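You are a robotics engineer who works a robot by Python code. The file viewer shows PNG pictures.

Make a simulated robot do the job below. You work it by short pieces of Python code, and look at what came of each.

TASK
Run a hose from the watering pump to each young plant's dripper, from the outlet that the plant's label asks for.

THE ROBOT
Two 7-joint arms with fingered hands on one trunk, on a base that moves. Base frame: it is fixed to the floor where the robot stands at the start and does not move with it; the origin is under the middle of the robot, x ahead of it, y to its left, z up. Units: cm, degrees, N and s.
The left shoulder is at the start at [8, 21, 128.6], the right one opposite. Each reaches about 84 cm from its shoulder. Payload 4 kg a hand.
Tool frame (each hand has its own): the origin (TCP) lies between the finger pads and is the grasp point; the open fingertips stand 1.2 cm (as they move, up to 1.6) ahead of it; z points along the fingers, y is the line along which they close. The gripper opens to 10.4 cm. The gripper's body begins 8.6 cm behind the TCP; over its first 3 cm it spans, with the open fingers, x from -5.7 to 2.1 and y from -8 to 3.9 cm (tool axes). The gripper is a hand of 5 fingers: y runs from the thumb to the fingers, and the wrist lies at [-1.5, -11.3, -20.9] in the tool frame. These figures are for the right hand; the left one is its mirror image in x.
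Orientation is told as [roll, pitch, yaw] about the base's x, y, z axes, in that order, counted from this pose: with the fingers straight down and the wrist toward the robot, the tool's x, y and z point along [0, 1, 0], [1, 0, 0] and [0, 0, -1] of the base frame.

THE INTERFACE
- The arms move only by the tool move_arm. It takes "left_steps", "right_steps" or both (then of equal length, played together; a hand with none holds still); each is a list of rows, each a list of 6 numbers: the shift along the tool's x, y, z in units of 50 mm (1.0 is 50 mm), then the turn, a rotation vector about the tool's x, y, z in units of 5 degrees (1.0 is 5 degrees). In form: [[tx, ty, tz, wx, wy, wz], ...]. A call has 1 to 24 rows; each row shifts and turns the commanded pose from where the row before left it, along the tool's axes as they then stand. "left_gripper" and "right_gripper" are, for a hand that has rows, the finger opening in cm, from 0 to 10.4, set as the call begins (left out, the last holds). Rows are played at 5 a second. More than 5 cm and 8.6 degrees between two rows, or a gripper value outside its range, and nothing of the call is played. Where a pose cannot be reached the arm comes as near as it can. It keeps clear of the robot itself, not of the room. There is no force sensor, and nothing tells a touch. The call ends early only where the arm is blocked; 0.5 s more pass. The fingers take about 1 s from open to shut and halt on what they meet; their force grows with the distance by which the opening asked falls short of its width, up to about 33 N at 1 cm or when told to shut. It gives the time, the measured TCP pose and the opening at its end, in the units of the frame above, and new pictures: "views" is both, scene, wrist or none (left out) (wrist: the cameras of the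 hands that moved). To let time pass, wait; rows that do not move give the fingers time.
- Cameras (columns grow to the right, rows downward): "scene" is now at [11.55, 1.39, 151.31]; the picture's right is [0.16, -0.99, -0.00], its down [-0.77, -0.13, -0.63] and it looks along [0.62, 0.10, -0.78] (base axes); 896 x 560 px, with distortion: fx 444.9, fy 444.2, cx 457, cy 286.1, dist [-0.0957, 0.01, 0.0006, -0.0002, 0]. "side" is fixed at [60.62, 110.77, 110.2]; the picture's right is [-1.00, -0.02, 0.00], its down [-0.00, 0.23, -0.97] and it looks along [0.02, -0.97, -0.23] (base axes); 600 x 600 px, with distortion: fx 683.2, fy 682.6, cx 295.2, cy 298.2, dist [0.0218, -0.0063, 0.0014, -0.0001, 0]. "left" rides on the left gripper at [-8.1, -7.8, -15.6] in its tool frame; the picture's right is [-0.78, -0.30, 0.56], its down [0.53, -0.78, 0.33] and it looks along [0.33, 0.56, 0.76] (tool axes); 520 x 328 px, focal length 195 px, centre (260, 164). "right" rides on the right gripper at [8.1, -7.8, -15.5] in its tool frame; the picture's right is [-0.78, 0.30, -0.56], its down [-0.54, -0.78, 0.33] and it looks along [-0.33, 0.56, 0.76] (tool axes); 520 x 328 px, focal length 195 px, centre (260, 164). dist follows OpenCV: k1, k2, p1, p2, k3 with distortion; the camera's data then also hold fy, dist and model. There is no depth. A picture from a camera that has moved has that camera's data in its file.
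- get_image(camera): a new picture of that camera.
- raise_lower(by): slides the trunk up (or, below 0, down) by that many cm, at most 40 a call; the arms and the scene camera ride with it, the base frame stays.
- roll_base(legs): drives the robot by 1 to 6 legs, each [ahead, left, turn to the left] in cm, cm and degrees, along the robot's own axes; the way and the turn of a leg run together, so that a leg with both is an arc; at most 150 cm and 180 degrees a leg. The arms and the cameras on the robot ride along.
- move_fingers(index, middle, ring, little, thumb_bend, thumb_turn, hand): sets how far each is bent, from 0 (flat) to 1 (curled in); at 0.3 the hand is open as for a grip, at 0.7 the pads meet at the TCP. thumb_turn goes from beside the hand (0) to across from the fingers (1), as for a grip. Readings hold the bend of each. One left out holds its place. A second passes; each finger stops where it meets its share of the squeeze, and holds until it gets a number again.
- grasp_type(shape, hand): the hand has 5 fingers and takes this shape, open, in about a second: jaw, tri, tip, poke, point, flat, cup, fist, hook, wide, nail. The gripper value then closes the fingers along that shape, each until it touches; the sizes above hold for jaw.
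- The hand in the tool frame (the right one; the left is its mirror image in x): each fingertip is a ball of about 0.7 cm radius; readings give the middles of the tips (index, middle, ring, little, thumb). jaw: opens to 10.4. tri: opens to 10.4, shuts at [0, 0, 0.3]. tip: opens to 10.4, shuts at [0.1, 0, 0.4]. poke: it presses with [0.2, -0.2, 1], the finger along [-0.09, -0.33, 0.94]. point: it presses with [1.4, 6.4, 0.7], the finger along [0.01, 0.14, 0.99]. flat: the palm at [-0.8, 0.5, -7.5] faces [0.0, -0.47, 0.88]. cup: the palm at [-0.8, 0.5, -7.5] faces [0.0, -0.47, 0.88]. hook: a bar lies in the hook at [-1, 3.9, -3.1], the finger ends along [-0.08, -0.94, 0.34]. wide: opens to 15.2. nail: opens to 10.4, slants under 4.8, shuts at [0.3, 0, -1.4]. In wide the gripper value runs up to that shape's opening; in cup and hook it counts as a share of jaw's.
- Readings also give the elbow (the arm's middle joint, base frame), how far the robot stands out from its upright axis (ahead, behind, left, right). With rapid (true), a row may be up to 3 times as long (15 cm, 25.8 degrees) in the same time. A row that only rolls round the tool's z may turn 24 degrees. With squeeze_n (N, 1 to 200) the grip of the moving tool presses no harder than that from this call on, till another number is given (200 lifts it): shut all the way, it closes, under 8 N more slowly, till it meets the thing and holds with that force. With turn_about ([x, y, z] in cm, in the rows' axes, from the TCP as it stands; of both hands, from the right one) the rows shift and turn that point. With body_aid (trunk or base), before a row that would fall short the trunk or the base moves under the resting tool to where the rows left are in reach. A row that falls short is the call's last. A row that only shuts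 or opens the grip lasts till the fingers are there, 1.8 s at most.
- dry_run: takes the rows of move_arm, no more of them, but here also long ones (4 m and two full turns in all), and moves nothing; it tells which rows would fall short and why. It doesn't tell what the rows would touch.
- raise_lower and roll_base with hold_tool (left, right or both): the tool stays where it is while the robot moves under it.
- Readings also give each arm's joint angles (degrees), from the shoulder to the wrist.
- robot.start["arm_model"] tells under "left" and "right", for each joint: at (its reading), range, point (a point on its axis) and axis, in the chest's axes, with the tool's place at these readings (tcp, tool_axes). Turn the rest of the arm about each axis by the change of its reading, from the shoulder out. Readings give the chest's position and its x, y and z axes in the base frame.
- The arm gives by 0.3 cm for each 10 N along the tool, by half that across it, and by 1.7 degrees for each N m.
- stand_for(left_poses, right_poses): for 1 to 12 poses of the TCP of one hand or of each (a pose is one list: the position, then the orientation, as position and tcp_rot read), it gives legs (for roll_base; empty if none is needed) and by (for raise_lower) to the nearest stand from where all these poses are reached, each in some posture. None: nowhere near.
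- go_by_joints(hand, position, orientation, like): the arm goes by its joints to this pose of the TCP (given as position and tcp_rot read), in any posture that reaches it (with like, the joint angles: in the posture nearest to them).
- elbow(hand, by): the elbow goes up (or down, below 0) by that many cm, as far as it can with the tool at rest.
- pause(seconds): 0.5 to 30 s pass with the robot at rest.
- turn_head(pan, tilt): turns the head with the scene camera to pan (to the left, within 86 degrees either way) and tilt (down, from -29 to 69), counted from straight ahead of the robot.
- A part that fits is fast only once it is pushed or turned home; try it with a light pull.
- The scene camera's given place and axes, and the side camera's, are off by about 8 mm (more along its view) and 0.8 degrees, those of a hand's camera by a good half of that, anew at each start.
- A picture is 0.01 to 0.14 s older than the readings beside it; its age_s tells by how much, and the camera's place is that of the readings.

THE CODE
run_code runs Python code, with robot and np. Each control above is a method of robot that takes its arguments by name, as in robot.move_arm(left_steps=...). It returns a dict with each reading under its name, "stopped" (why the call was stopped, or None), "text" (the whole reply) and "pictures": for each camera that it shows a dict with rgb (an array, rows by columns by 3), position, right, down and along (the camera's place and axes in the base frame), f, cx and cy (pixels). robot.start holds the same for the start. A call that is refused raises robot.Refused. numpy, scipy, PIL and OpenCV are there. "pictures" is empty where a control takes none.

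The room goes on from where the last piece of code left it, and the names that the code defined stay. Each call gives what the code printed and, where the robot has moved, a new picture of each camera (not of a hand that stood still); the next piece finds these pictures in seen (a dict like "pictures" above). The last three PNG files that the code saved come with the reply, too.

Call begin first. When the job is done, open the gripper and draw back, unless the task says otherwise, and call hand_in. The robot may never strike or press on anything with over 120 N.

Request:
begin()

```text
The code runs in /workdir/runs/start0.
t: 0.0
left_position: [39.55, 23.41, 105.74]
left_tcp_rot: [0.0, 0.0, 0.1]
left_finger_gap: 10.36
left_shape: jaw
left_bend: [0.3, 0.3, 0.3, 0.3, 0.3, 0.97]
left_fingertips: [[-0.61, 5.76, 0.28], [1.07, 5.86, 0.32], [2.76, 6.06, 0.08], [4.3, 5.73, -1.85], [-0.01, -5.87, 0.19]]
left_joint angles: [8.8, 18.0, 2.4, 132.9, 6.6, -114.2, -6.6]
left_elbow: [15.26, 21.95, 99.57]
right_position: [47.52, -13.65, 104.41]
right_tcp_rot: [0.0, 0.1, 0.0]
right_finger_gap: 10.36
right_shape: jaw
right_bend: [0.3, 0.3, 0.3, 0.3, 0.3, 0.97]
right_fingertips: [[0.61, 5.77, 0.35], [-1.12, 5.91, 0.46], [-2.8, 5.87, 0.02], [-4.27, 5.66, -1.92], [0.01, -5.85, 0.2]]
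right_joint angles: [-0.3, 26.5, -13.6, 115.6, -2.8, -105.3, 12.9]
right_elbow: [19.61, -21.56, 100.92]
trunk travel left (down, up): [-66.1, 17.9]
robot x, y, heading: [-0.11, -0.09, 0.2]
stands out: [55.0, 27.0, 29.6, 27.5]
chest position: [0.28, 0.1, 128.64]
chest axes: [[1.0, 0.0, -0.0021], [0.0, 1.0, -0.0002], [0.0021, 0.0002, 1.0]]
head pan, tilt: [9.4, 50.9]
at 0 s; pictures: scene, right, left, side
```

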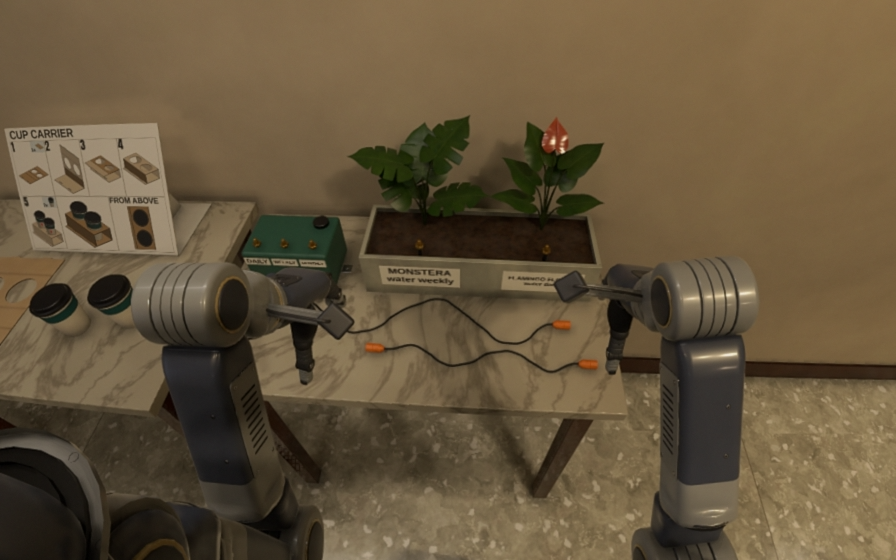

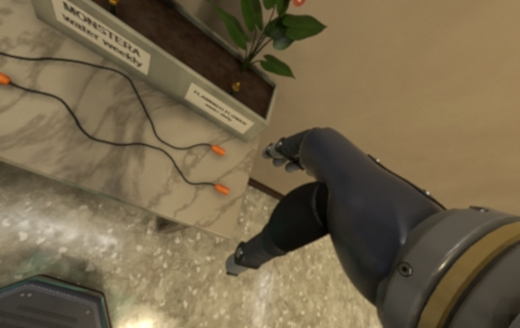

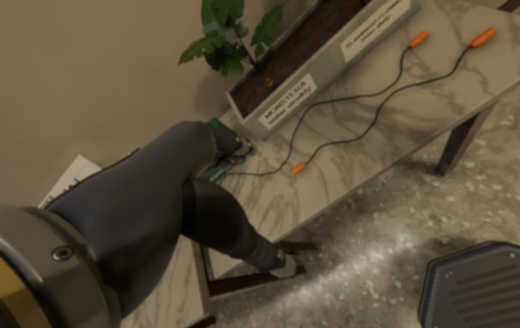

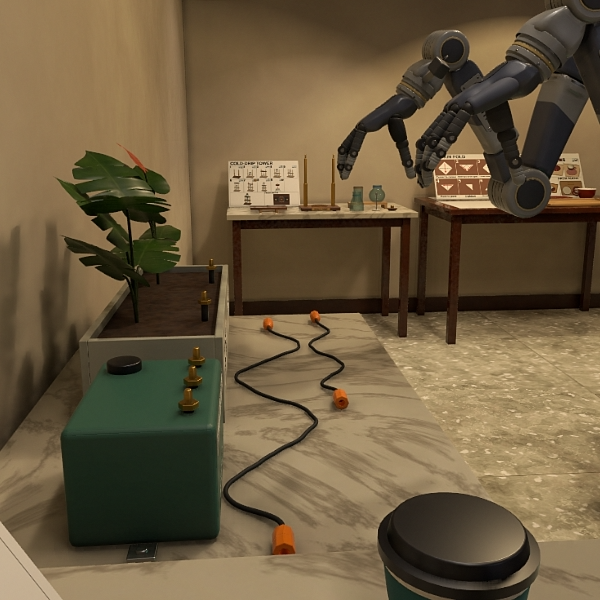

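```python
import cv2, json
from PIL import Image
s=robot.start
print(s.keys())
for k,v in s['pictures'].items():
    print(k,{a:(b if a!='rgb' else b.shape) for a,b in v.items()})
print(s['arm_model'])
def crop(p,box,z=4,name='c.png'):
    im=Image.fromarray(p['rgb'] if isinstance(p,dict) else p).crop(box)
    im=im.resize((int(im.width*z),int(im.height*z)),Image.BICUBIC); im.save(name)
crop(s['pictures']['scene'],(230,180,630,400),3,'a.png')
crop(s['pictures']['side'],(40,240,400,580),3,'b.png')
```

```text
dict_keys(['stopped', 'text', 't', 'left_position', 'left_tcp_rot', 'left_finger_gap', 'left_shape', 'left_bend', 'left_fingertips', 'left_joint angles', 'left_elbow', 'right_position', 'right_tcp_rot', 'right_finger_gap', 'right_shape', 'right_bend', 'right_fingertips', 'right_joint angles', 'right_elbow', 'trunk travel left (down, up)', 'robot x, y, heading', 'stands out', 'chest position', 'chest axes', 'head pan, tilt', 'pictures', 'arm_model'])
scene {'position': array([ 11.55,   1.39, 151.31]), 'right': array([ 1.627e-01, -9.867e-01, -1.000e-04]), 'down': array([-0.7668, -0.1263, -0.6294]), 'along': array([ 0.621 ,  0.1025, -0.7771]), 'f': 444.9, 'cx': 457.0, 'cy': 286.1, 'fy': 444.2, 'dist': array([-0.0957,  0.01  ,  0.0006, -0.0002,  0.    ]), 'model': 'radial', 'age_s': 0.037, 'rgb': (560, 896, 3)}
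right {'position': array([ 39.53,  -5.64, 119.98]), 'right': array([ 0.2966, -0.7758,  0.557 ]), 'down': array([-0.7772, -0.535 , -0.3313]), 'along': array([ 0.555 , -0.3345, -0.7616]), 'f': 195.1, 'cx': 260.0, 'cy': 164.0, 'age_s': 0.023, 'rgb': (328, 520, 3)}
left {'position': array([ 31.73,  15.11, 121.04]), 'right': array([-0.2961, -0.7766, -0.556 ]), 'down': array([-0.7775,  0.5341, -0.332 ]), 'along': array([ 0.5548,  0.334 , -0.7619]), 'f': 195.1, 'cx': 260.0, 'cy': 164.0, 'age_s': 0.034, 'rgb': (328, 520, 3)}
side {'position': array([ 60.62, 110.77, 110.2 ]), 'right': array([-0.9998, -0.0175,  0.    ]), 'down': array([-0.004 ,  0.2275, -0.9738]), 'along': array([ 0.0171, -0.9736, -0.2276]), 'f': 683.2, 'cx': 295.2, 'cy': 298.2, 'fy': 682.6, 'dist': array([ 0.0218, -0.0063,  0.0014, -0.0001,  0.    ]), 'model': 'radial', 'age_s': 0.034, 'rgb': (600, 600, 3)}
{'left': {'at': [8.8, 17.95, 2.36, 132.86, 6.63, -114.15, -6.57], 'range': [[-107.0, 107.0], [-66.0, 124.0], [-147.0, 147.0], [2.0, 147.0], [-164.0, 164.0], [-115.0, 115.0], [-172.0, 172.0]], 'point': [[7.72, 20.97, 7.03], [7.73, 20.97, 0.03], [10.49, 21.4, -8.53], [15.07, 22.02, -29.11], [17.91, 22.7, -19.75], [27.6, 24.82, -1.92], [31.83, 24.83, -7.5]], 'axis': [[-0.0021, -0.0002, 1.0], [0.153, -0.9882, 0.0001], [-0.3066, -0.0474, 0.9507], [0.1915, -0.9814, 0.0129], [-0.4749, -0.1041, -0.8738], [0.091, -0.9935, 0.0689], [-0.6044, -0.0001, 0.7967]], 'slides': [False, False, False, False, False, False, False], 'tcp': [39.01, 23.33, -22.81], 'tool_axes': [[0.0001, 1.0, 0.0002], [1.0, -0.0001, 0.0032], [0.0032, 0.0002, -1.0]]}, 'right': {'at': [-0.33, 26.52, -13.61, 115.55, -2.76, -105.34, 12.89], 'range': [[-107.0, 107.0], [-66.0, 124.0], [-147.0, 147.0], [2.0, 147.0], [-164.0, 164.0], [-115.0, 115.0], [-172.0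, 172.0]], 'point': [[7.72, -21.03, 7.02], [7.73, -21.03, 0.02], [11.77, -21.0, -8.02], [19.45, -21.42, -27.67], [23.55, -19.57, -18.95], [35.57, -15.17, -3.07], [39.8, -15.17, -8.64]], 'axis': [[0.0021, 0.0002, -1.0], [0.0058, -1.0, -0.0002], [0.4483, 0.0028, -0.8939], [0.216, -0.9707, 0.1054], [0.5891, 0.2156, 0.7787], [0.1782, -0.9747, 0.1351], [0.6042, 0.0001, -0.7968]], 'slides': [False, False, False, False, False, False, False], 'tcp': [46.98, -13.67, -23.96], 'tool_axes': [[-0.0005, 1.0, -0.0003], [1.0, 0.0005, 0.003], [0.003, -0.0003, -1.0]]}}
at 0 s; pictures: a.png, b.png
```

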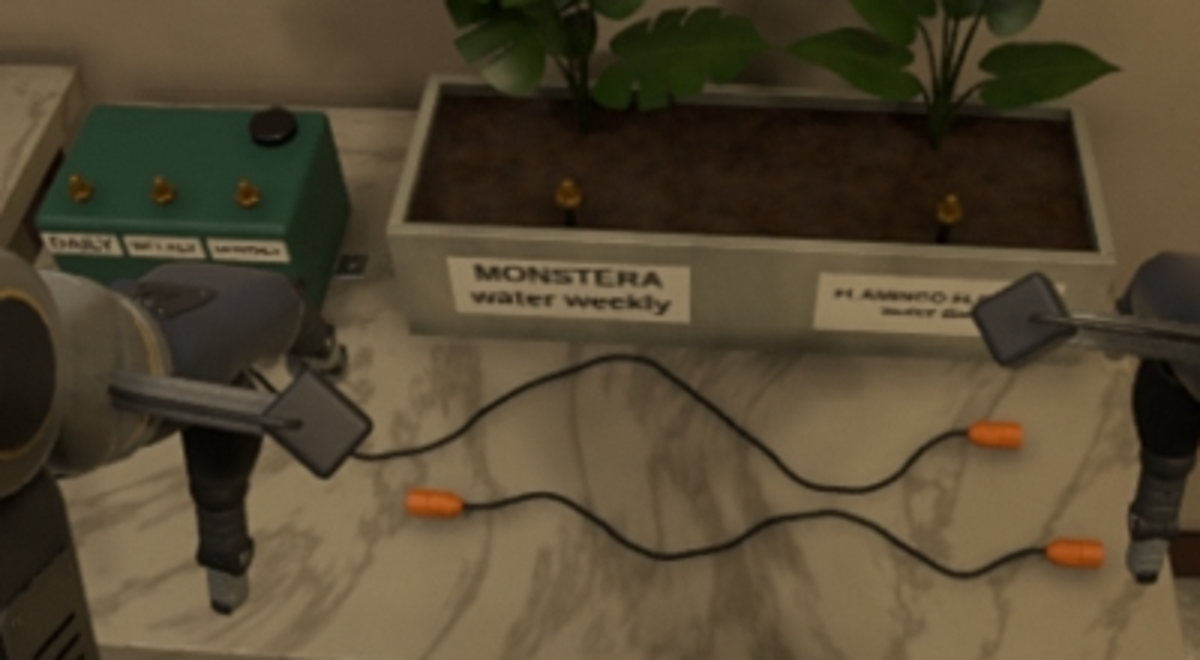

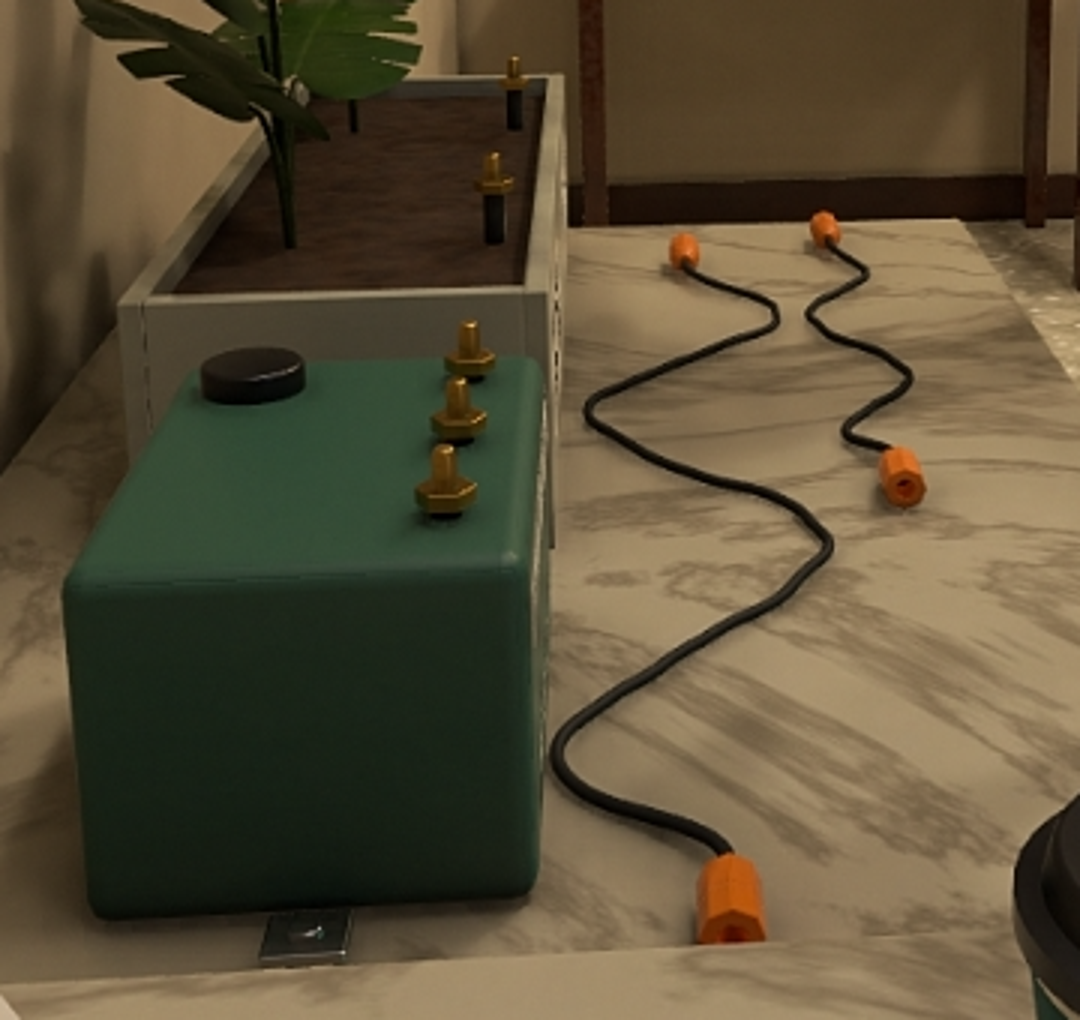

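```python
from scipy.spatial.transform import Rotation as Rot
np.set_printoptions(precision=2,suppress=True,linewidth=150)
R0=np.array([[0,1,0],[1,0,0],[0,0,-1.]]).T
def rpy2R(r): return Rot.from_euler('xyz',r,degrees=True).as_matrix()@R0
def R2rpy(R): return Rot.from_matrix(R@R0.T).as_euler('xyz',degrees=True)
def Kof(p): return np.array([[p['f'],0,p['cx']],[0,p.get('fy',p['f']),p['cy']],[0,0,1.]])
def Cof(p):
    M=np.array([p['right'],p['down'],p['along']]).T
    u,_,v=np.linalg.svd(M); return u@v
def ray(p,uv):
    d=p.get('dist',None)
    x=cv2.undistortPointsIter(np.array([[uv]],float),Kof(p),np.zeros(5) if d is None else np.array(d,float),None,None,(3,50,1e-9))[0,0]
    v=Cof(p)@np.array([x[0],x[1],1.]); return np.array(p['position'],float),v/np.linalg.norm(v)
def proj(p,X):
    X=np.atleast_2d(np.array(X,float)); Xc=(X-p['position'])@Cof(p)
    d=p.get('dist',None)
    uv,_=cv2.projectPoints(Xc,np.zeros(3),np.zeros(3),Kof(p),np.zeros(5) if d is None else np.array(d,float))
    return uv[:,0].squeeze()
def tri(obs):
    A=np.zeros((3,3));b=np.zeros(3);rs=[ray(p,uv) for p,uv in obs]
    for o,v in rs:
        M=np.eye(3)-np.outer(v,v);A+=M;b+=M@o
    X=np.linalg.solve(A,b)
    return X,np.array([np.linalg.norm(np.cross(X-o,v)) for o,v in rs])
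def onz(p,uv,z):
    o,v=ray(p,uv); return o+v*(z-o[2])/v[2]
P=s['pictures']
A=lambda u,v:(230+u/3-.33,180+v/3-.33)
B=lambda u,v:(40+u/3-.33,240+v/3-.33)
pts={'daily':(A(78,178),B(443,448)),'weekly':(A(160,180),B(457,380)),'monthly':(A(245,183),B(469,323)),
'mon':(A(567,181),B(492,155)),'fla':(A(950,197),B(514,58)),
'S1':(A(433,503),B(903,475)),'S2':(A(1075,552),B(824,229)),'L2':(A(995,434),B(684,250)),'cap':(A(273,123),B(253,362))}
for k,(a,b) in pts.items(): print(k,*tri([(P['scene'],a),(P['side'],b)]))
print(onz(P['side'],B(730,895),76))
```

```text
daily [70.11 53.49 87.51] [1.46 1.46]
weekly [70.71 47.51 87.59] [1.44 1.44]
monthly [71.31 41.42 87.63] [1.43 1.43]
mon [73.82 19.25 88.76] [1.38 1.38]
fla [76.37 -6.13 88.86] [1.34 1.34]
S1 [55.06 24.86 75.89] [1.12 1.12]
S2 [ 58.16 -17.04  76.11] [1.21 1.21]
L2 [ 66.84 -11.68  76.01] [1.31 1.31]
cap [78.74 42.57 86.41] [1.51 1.51]
[62.63 56.99 76.  ]
at 0 s; pictures: none, as the robot has not moved
```

```python
for uv in [(625,417),(300,403),(160,413),(152,413),(255,203),(620,240),(590,420)]: print(uv,onz(P['scene'],uv,75))
for uv in [(541,497),(315,483)]: print('leg',onz(P['scene'],uv,0))
last=dict(s)
def upd(r):
    global last
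    for k,v in r.items():
        if k!='pictures': last[k]=v
    if r.get('stopped'): print('STOPPED',r['stopped'])
    return r
def pose(h): return np.array(last[h+'_position'],float),rpy2R(last[h+'_tcp_rot'])
def rows_to(p0,R0_,p1,R1,step=3.0,ang=6.0,n=None):
    rv=Rot.from_matrix(R0_.T@R1).as_rotvec()
    if n is None: n=max(1,int(np.ceil(max(np.linalg.norm(p1-p0)/step,np.degrees(np.linalg.norm(rv))/ang))))
    rows=[];R=R0_.copy();dR=Rot.from_rotvec(rv/n).as_matrix()
    for i in range(n):
        t=R.T@((p1-p0)/n); rows.append(list(t/5)+list(np.degrees(rv/n)/5)); R=R@dR
    return [[float(x) for x in r] for r in rows]
def move(h,p=None,R=None,step=3.0,ang=6.0,grip=None,views=None,verbose=True,**kw):
    p0,Ra=pose(h)
    p=p0 if p is None else np.array(p,float)
    if R is None: R=Ra
    elif np.array(R).shape==(3,): R=rpy2R(R)
    rows=rows_to(p0,Ra,p,R,step,ang)
    while rows:
        a={h+'_steps':rows[:24]}; rows=rows[24:]
        if grip is not None: a[h+'_gripper']=grip; grip=None
        if views and not rows: a['views']=views
        r=upd(robot.move_arm(**a,**kw))
        if r.get('stopped'): break
    if verbose: print(h,'at',np.array(last[h+'_position']),np.array(last[h+'_tcp_rot']),'gap',last[h+'_finger_gap'],'err',pose(h)[0]-p,'j',np.round(last[h+'_joint angles']))
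    return r
r=upd(robot.turn_head(pan=0,tilt=69))
print(r['text'])
```

```text
(625, 417) [ 47.3  -23.61  75.  ]
(300, 403) [40.36 35.55 75.  ]
(160, 413) [33.32 61.33 75.  ]
(152, 413) [32.99 62.92 75.  ]
(255, 203) [92.05 69.46 75.  ]
(620, 240) [ 93.38 -25.55  75.  ]
(590, 420) [ 45.8  -17.21  75.  ]
leg [ 50.55 -19.58   0.  ]
leg [42.52 53.86  0.  ]
t: 1.2
left_position: [39.57, 23.4, 105.73]
left_tcp_rot: [0.0, 0.0, 0.1]
left_finger_gap: 10.36
left_shape: jaw
left_bend: [0.3, 0.3, 0.3, 0.3, 0.3, 0.97]
left_fingertips: [[-0.61, 5.76, 0.28], [1.07, 5.86, 0.32], [2.76, 6.06, 0.08], [4.3, 5.73, -1.85], [-0.01, -5.87, 0.19]]
left_joint angles: [8.8, 18.0, 2.3, 132.8, 6.6, -114.2, -6.5]
left_elbow: [15.26, 21.95, 99.57]
right_position: [47.53, -13.65, 104.45]
right_tcp_rot: [-0.1, 0.1, 0.0]
right_finger_gap: 10.36
right_shape: jaw
right_bend: [0.3, 0.3, 0.3, 0.3, 0.3, 0.97]
right_fingertips: [[0.61, 5.77, 0.35], [-1.12, 5.91, 0.46], [-2.8, 5.87, 0.02], [-4.27, 5.66, -1.92], [0.01, -5.85, 0.2]]
right_joint angles: [-0.4, 26.7, -13.6, 115.5, -2.7, -105.5, 12.9]
right_elbow: [20.03, -21.65, 100.81]
trunk travel left (down, up): [-66.1, 17.9]
robot x, y, heading: [-0.11, -0.09, 0.2]
stands out: [55.0, 27.0, 29.6, 27.5]
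chest position: [0.27, 0.1, 128.64]
chest axes: [[1.0, 0.0, -0.0021], [0.0, 1.0, -0.0002], [0.0021, 0.0002, 1.0]]
head pan, tilt: [0.1, 68.7]
at 1 s; pictures: scene, side
```

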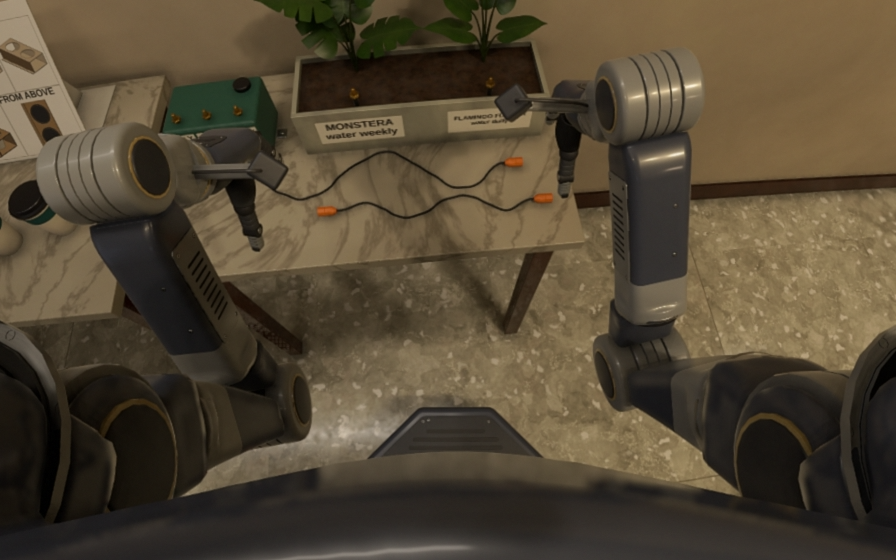

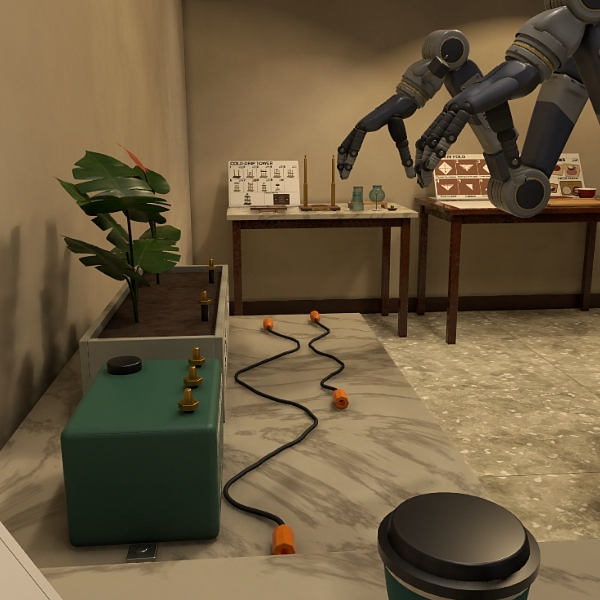

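```python
obsP={'s0':s['pictures'],'s1':r['pictures']}
Lp=[[55,25,76,0,0,6],[62.6,57,76,0,0,6],[70,53.5,88,-80,0,70],[70,53.5,95,-80,0,70],[70.7,47.5,88,-80,0,70]]
Rp=[[58,-17,76,0,0,6],[67,-12,76,0,0,6],[73.8,19.3,89,80,0,-50],[76.4,-6,89,80,0,-60],[76.4,-6,96,80,0,-60]]
print(robot.stand_for(left_poses=Lp,right_poses=Rp)['text'])
AM=s['arm_model']
def fk(h,q,chest=None):
    m=AM[h];T=np.eye(4);pts=[]
    for i in range(7):
        a=np.array(m['axis'][i]);a/=np.linalg.norm(a);p=np.array(m['point'][i])
        pts.append(T[:3,:3]@p+T[:3,3])
        Ri=Rot.from_rotvec(a*np.radians(q[i]-m['at'][i])).as_matrix();Ti=np.eye(4);Ti[:3,:3]=Ri;Ti[:3,3]=p-Ri@p;T=T@Ti
    p=T[:3,:3]@np.array(m['tcp'])+T[:3,3];R=T[:3,:3]@np.array(m['tool_axes']).T
    c,C=(np.array(last['chest position']),np.array(last['chest axes']).T) if chest is None else chest
    return c+C@p,C@R,c+np.array(pts)@C.T
from scipy.optimize import least_squares
def ik(h,p,R,q0,chest=None):
    rg=np.array(AM[h]['range']);q0=np.clip(np.array(q0,float),rg[:,0]+.1,rg[:,1]-.1)
    def f(q):
        a,B_,_=fk(h,q,chest); return np.r_[a-p,20*Rot.from_matrix(B_@R.T).as_rotvec(),0.002*(q-q0)]
    o=least_squares(f,q0,bounds=(rg[:,0],rg[:,1]));return o.x,np.linalg.norm(o.fun[:6])
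ch=(np.array([10,19,122.]),Rot.from_euler('z',6,degrees=True).as_matrix())
for h,L in (('left',Lp),('right',Rp)):
    for x in L:
        q,e=ik(h,np.array(x[:3]),rpy2R(x[3:]),last[h+'_joint angles'],ch); print(h,x,np.round(q),round(e,2),fk(h,q,ch)[2][3])
```

```text
legs: [[7.5, 7.5, 0.0]]
by: -20.0
left [55, 25, 76, 0, 0, 6] [-18.   9. -19.  87. -21. -66.  41.] 0.0 [18.24 40.79 92.09]
left [62.6, 57, 76, 0, 0, 6] [ 15.  22.   6.  71.  12. -58. -24.] 0.0 [24.45 43.92 93.51]
left [70, 53.5, 88, -80, 0, 70] [ 1.  8. 11. 74. 48. -1. 34.] 0.0 [18.   40.62 92.07]
left [70, 53.5, 95, -80, 0, 70] [-18.  10.  34.  87.  12. -14.  66.] 0.01 [19.03 38.81 92.23]
left [70.7, 47.5, 88, -80, 0, 70] [-10.   7.  11.  75.  92.  10.  -8.] 0.01 [17.44 40.18 92.03]
right [58, -17, 76, 0, 0, 6] [ 32.  10.  11.  86.  24. -68. -46.] 0.0 [22.95 -2.11 92.12]
right [67, -12, 76, 0, 0, 6] [ 26.  20.   1.  73.  18. -61. -31.] 0.0 [28.01 -4.   93.21]
right [73.8, 19.3, 89, 80, 0, -50] [ -2.  13. -24.  72. -79. -29. 172.] 0.02 [24.96 -1.22 92.38]
right [76.4, -6, 89, 80, 0, -60] [17. 10. -2. 74. 39. -3. 45.] 0.0 [23.   -1.74 92.12]
right [76.4, -6, 96, 80, 0, -60] [  1.  11.  17.  87.  14. -16.  66.] 0.0 [23.89 -0.16 92.23]
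at 1 s; pictures: scene, side
```

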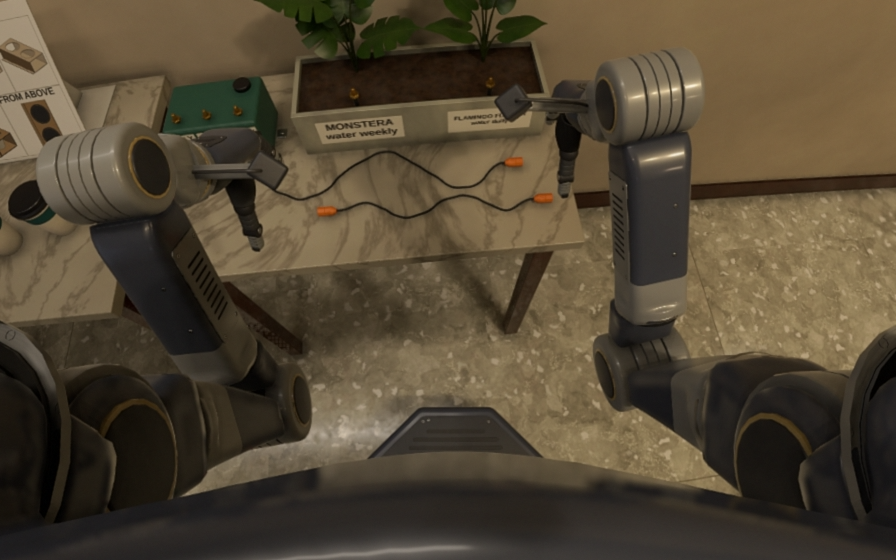

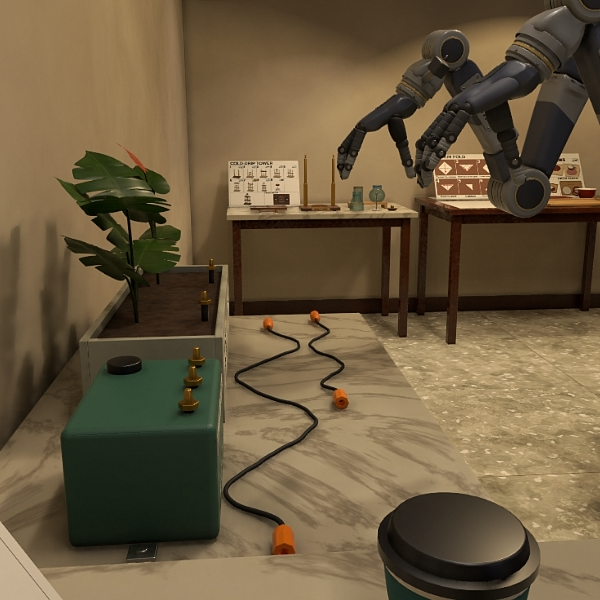

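```python
r=upd(robot.roll_base(legs=[[8,19,0],[0,0,6]]))
print(r['text'])
r=upd(robot.turn_head(pan=0,tilt=52))
obsP['s2']=r['pictures']
```

```text
t: 3.6
left_position: [44.62, 46.04, 105.63]
left_tcp_rot: [-0.1, 0.1, 5.9]
left_finger_gap: 10.36
left_shape: jaw
left_bend: [0.3, 0.3, 0.3, 0.3, 0.3, 0.97]
left_fingertips: [[-0.61, 5.76, 0.28], [1.07, 5.86, 0.32], [2.76, 6.06, 0.08], [4.3, 5.73, -1.85], [-0.01, -5.87, 0.19]]
left_joint angles: [8.8, 18.0, 2.3, 132.8, 6.6, -114.2, -6.5]
left_elbow: [20.82, 42.49, 99.32]
right_position: [56.49, 10.1, 104.39]
right_tcp_rot: [-0.1, 0.1, 6.0]
right_finger_gap: 10.36
right_shape: jaw
right_bend: [0.3, 0.3, 0.3, 0.3, 0.3, 0.97]
right_fingertips: [[0.61, 5.77, 0.35], [-1.12, 5.91, 0.46], [-2.8, 5.87, 0.02], [-4.27, 5.66, -1.92], [0.01, -5.85, 0.2]]
right_joint angles: [-0.3, 26.5, -13.6, 115.6, -2.8, -105.4, 12.9]
right_elbow: [29.89, -0.51, 100.8]
trunk travel left (down, up): [-66.1, 17.9]
robot x, y, heading: [7.84, 18.54, 5.8]
stands out: [55.0, 27.0, 29.5, 27.6]
chest position: [8.2, 18.82, 128.69]
chest axes: [[0.9945, 0.1043, -0.0017], [-0.1043, 0.9945, 0.0008], [0.0018, -0.0007, 1.0]]
head pan, tilt: [0.1, 68.7]
at 5 s; pictures: scene, right, left, side
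```

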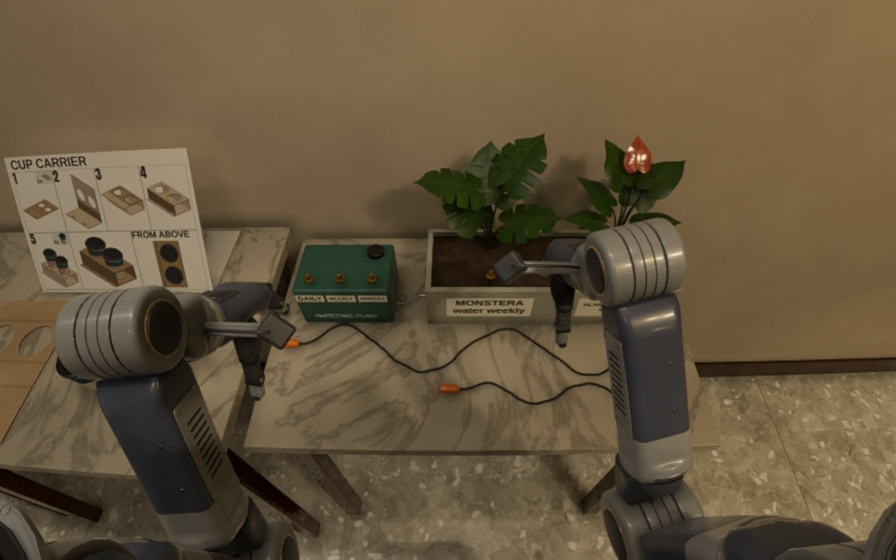

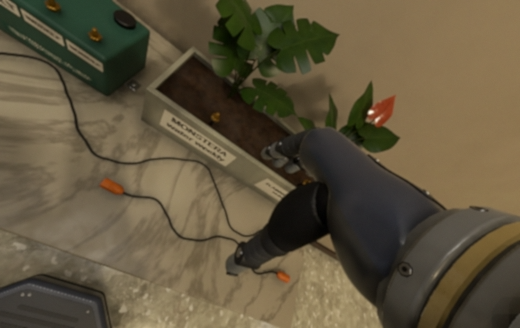

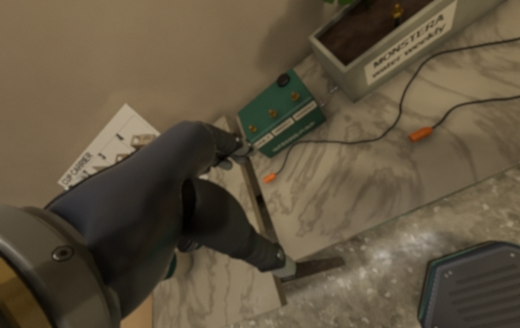

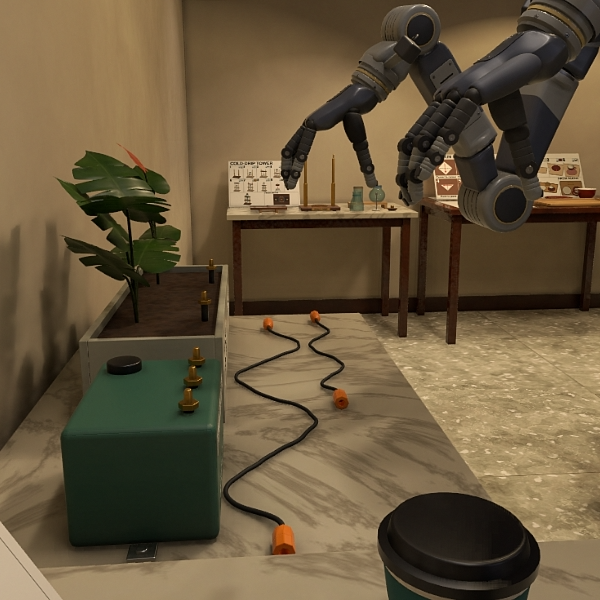

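```python
def snap(name,cams=('scene','left','right','side')):
    d={}
    for c in cams:
        r=upd(robot.get_image(camera=c)); d[c]=r['pictures'][c]
    d['L']=pose('left');d['R']=pose('right');d['tips']={h:np.array(last[h+'_fingertips']) for h in('left','right')}
    obsP[name]=d; return d
move('right',[52,-20,104],[0,0,6])
r=upd(robot.raise_lower(by=-8))
for h in('left','right'):
    r=upd(robot.grasp_type(shape='tri',hand=h)); print(h,last[h+'_fingertips'],last[h+'_bend'],last[h+'_finger_gap'])
d=snap('a')
print(last['left_position'],last['right_position'])
crop(d['scene'],(240,160,740,400),2.6,'a.png')
```

```text
right at [ 51.92 -20.03 104.03] [-0.1  0.1  6. ] gap 10.36 err [-0.08 -0.03  0.03] j [  40.   29.   12.  110.   24. -112.  -37.]
left [[-0.81, 5.8, 0.25], [0.86, 5.87, 0.45], [2.46, -0.74, -5.25], [3.58, -0.95, -5.64], [-0.01, -5.87, 0.19]] [0.31, 0.3, 0.94, 0.92, 0.3, 0.97] 10.22
right [[0.75, 5.8, 0.33], [-0.88, 5.9, 0.38], [-2.53, -0.71, -5.33], [-3.58, -0.9, -5.59], [0.01, -5.85, 0.2]] [0.31, 0.3, 0.94, 0.92, 0.3, 0.97] 10.21
[44.79, 46.22, 97.56] [51.89, -20.05, 96.14]
at 11 s; pictures: scene, right, left, side, a.png
```

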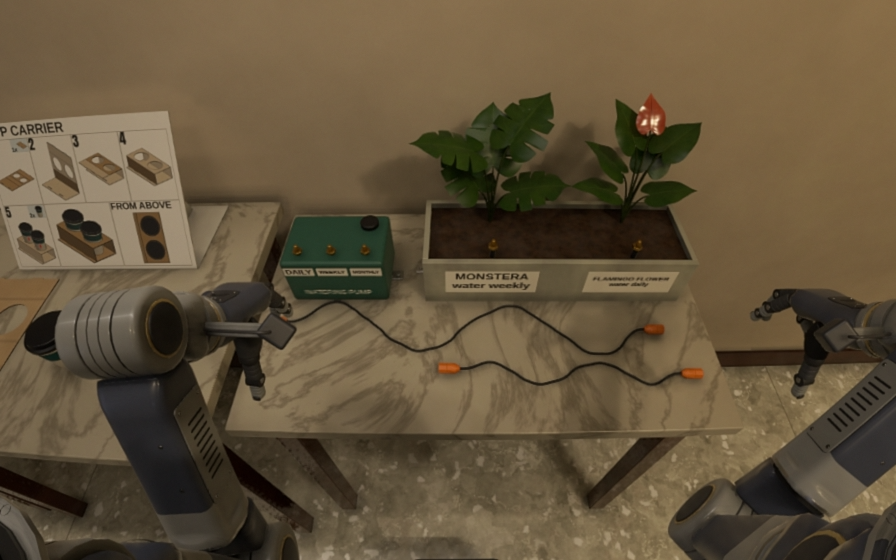

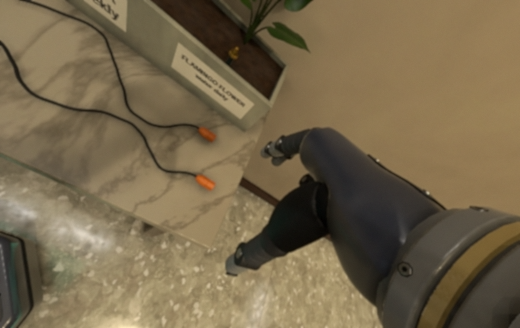

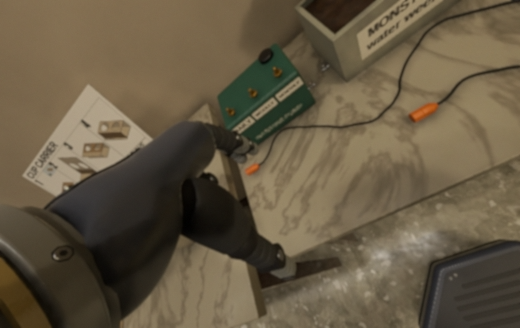

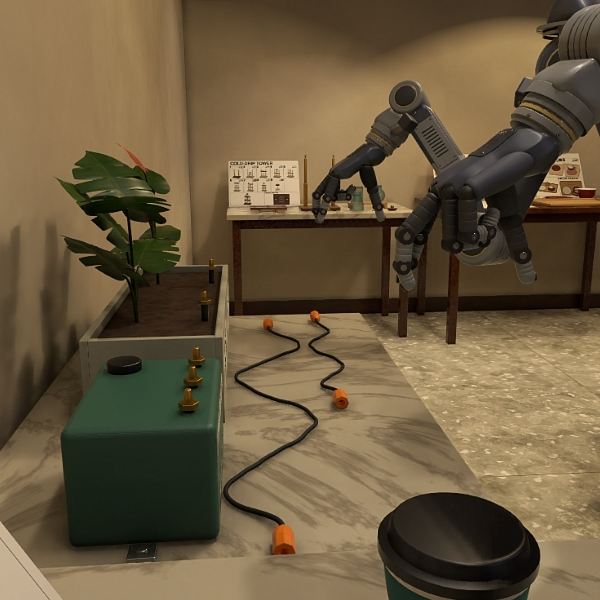

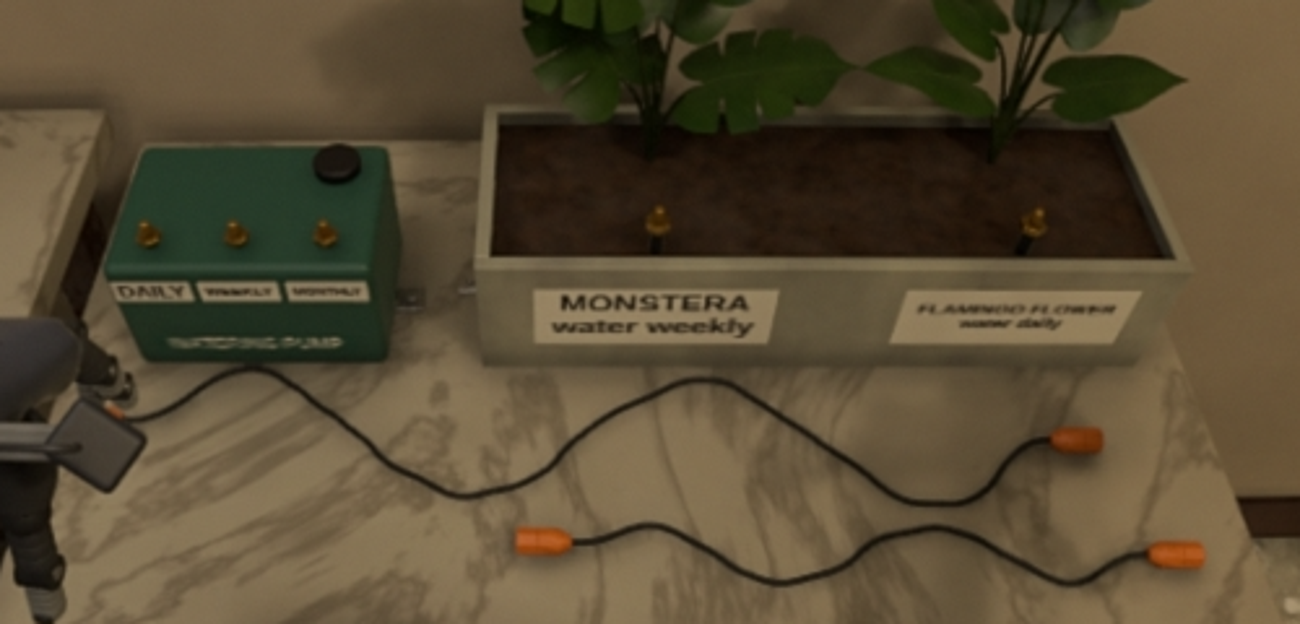

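```python
def move2(pl,Rl,pr,Rr,step=3.0,ang=6.0,**kw):
    (a,Ra),(b,Rb)=pose('left'),pose('right')
    Rl=rpy2R(Rl) if np.array(Rl).shape==(3,) else Rl; Rr=rpy2R(Rr) if np.array(Rr).shape==(3,) else Rr
    pl=np.array(pl,float);pr=np.array(pr,float)
    n=max(len(rows_to(a,Ra,pl,Rl,step,ang)),len(rows_to(b,Rb,pr,Rr,step,ang)))
    L=rows_to(a,Ra,pl,Rl,n=n);R_=rows_to(b,Rb,pr,Rr,n=n)
    while L:
        r=upd(robot.move_arm(left_steps=L[:24],right_steps=R_[:24],**kw));L=L[24:];R_=R_[24:]
        if r.get('stopped'):break
    for h in('left','right'):print(h,np.array(last[h+'_position']),np.array(last[h+'_tcp_rot']),np.round(last[h+'_joint angles']))
move2([53,40,88],[0,0,6],[58,-14,86],[0,0,6]); snap('b')
move2([54,48,92],[0,0,35],[56,-6,88],[0,0,-20]); snap('c')
move2([58,50,95],[-40,0,30],[60,-8,94],[40,0,-20]); snap('d')
def sheet(ims,name,cols=2):
    h=max(i.shape[0] for i in ims);w=max(i.shape[1] for i in ims);rows=(len(ims)+cols-1)//cols
    S=np.zeros((rows*h,cols*w,3),np.uint8)
    for k,i in enumerate(ims): S[(k//cols)*h:(k//cols)*h+i.shape[0],(k%cols)*w:(k%cols)*w+i.shape[1]]=i
    Image.fromarray(S).save(name)
sheet([obsP[n][c]['rgb'] for n in 'bcd' for c in('left','right')],'a.png')
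```

```text
left [52.92 40.12 88.27] [-0.1  0.1  5.9] [ -1.  11.  -6. 113.  -3. -87.   6.]
right [ 58.06 -13.98  85.93] [ 0.2 -0.2  6.1] [ 30.  17.   6. 100.  19. -86. -32.]
left [53.88 47.89 92.15] [ 0.1 -0.1 35.4] [ -0.  20.  -2. 111. -18. -98.  24.]
right [55.92 -6.02 88.04] [  0.1  -0.2 -20.1] [ 14.   9.  -3. 115.  -9. -87.  13.]
left [58.12 49.85 94.78] [-39.9  -0.2  29.6] [ 12.  19.  16. 105.  30. -83.  16.]
right [59.97 -7.89 93.73] [ 39.7   0.3 -19.9] [ 27.  17.  14. 106.  37. -88.   9.]
at 17 s; pictures: scene, right, left, side, a.png
```

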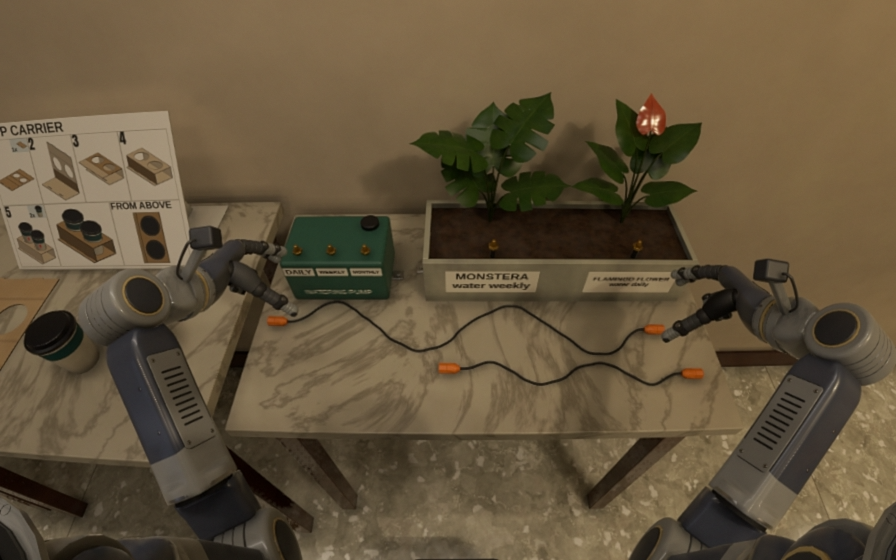

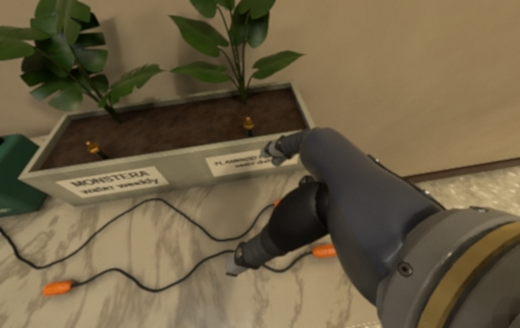

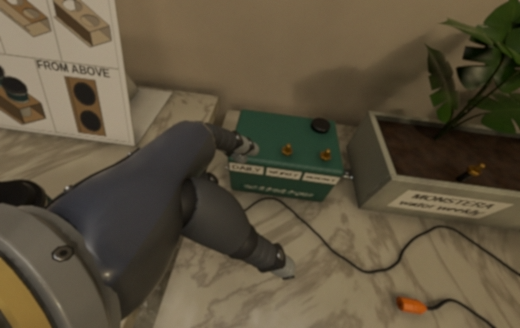

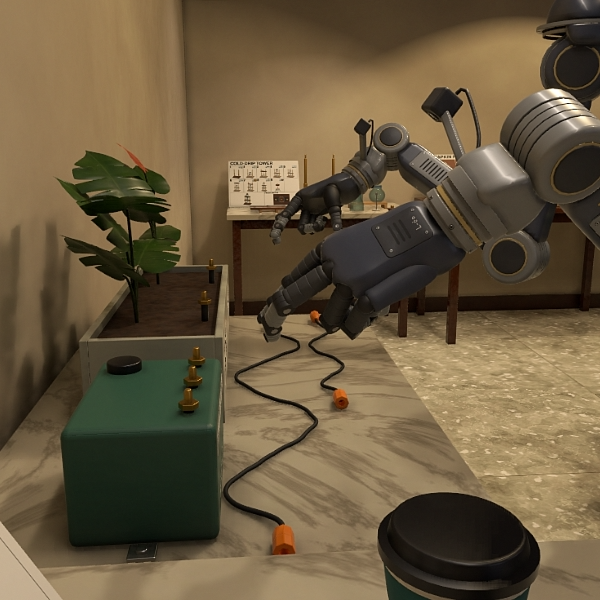

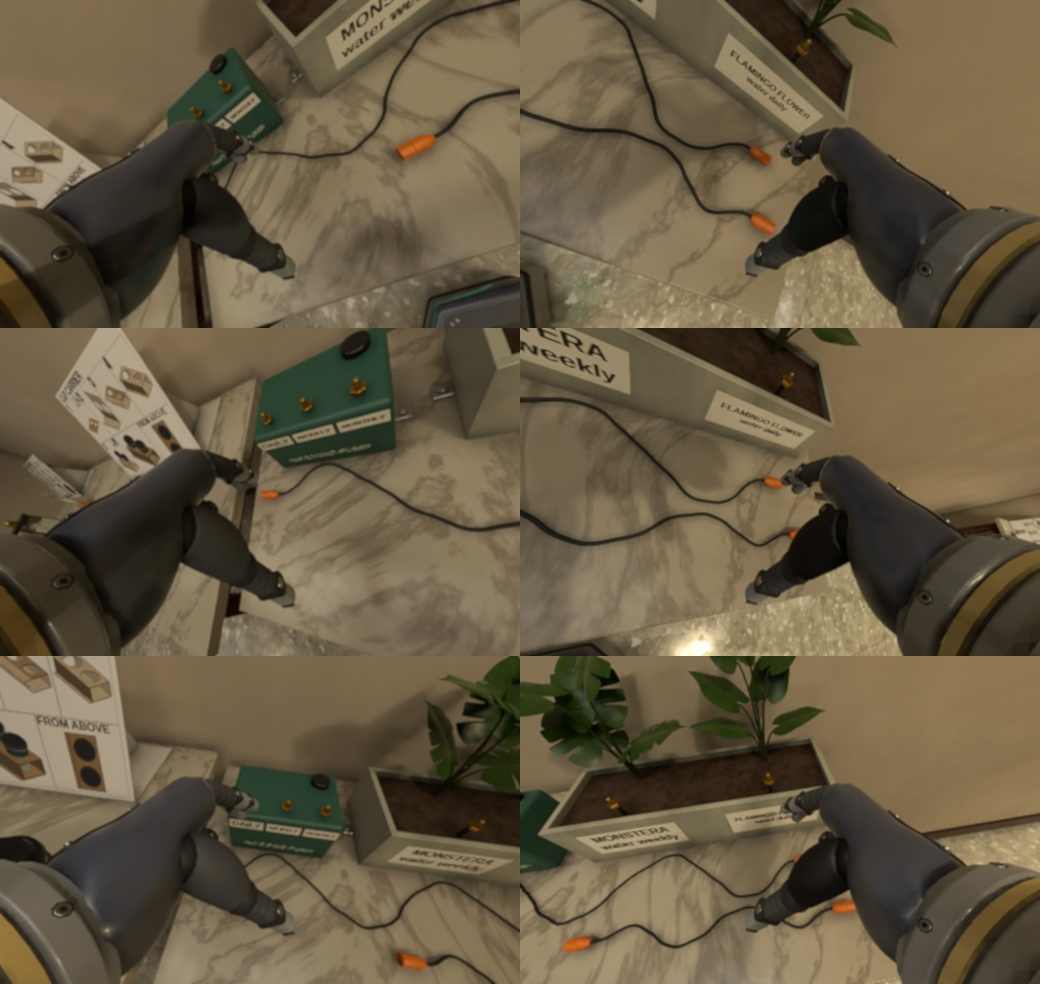

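```python
move2([61,48,95],[-80,0,55],[64,-6,96],[80,0,-45]); snap('e')
move2([63,44,92],[-80,0,70],[62,18,96],[80,0,-50]); snap('f')
move2([58,40,97],[-50,0,60],[60,12,94],[50,0,-50]); snap('g')
sheet([obsP[n][c]['rgb'] for n in 'efg' for c in('left','right')],'a.png')
sheet([obsP[n]['side']['rgb'] for n in 'ef'],'b.png')
```

```text
left [60.9  48.18 95.11] [-79.9   0.3  55.2] [  2.  -4.  14. 102.  52. -26.  34.]
right [64.13 -6.1  96.21] [ 80.1  -0.3 -45.1] [ 18.  -2.  14. 103.  63. -38.  22.]
left [63.02 43.99 91.86] [-80.2   0.   69.8] [ 25.  -5. -29.  96. -60. -18. 142.]
right [61.92 17.96 96.12] [ 79.8   0.4 -49.8] [ 62. -24. -71. 105. -52. -16. 114.]
left [58.12 39.88 97.13] [-49.9  -0.2  60.2] [ 15.   5. -28. 120. -18. -69.  83.]
right [60.1  11.8  94.12] [ 50.2   0.2 -50.5] [ 55.   4. -78. 117. -29. -68.  98.]
at 24 s; pictures: scene, right, left, side, a.png, b.png
```

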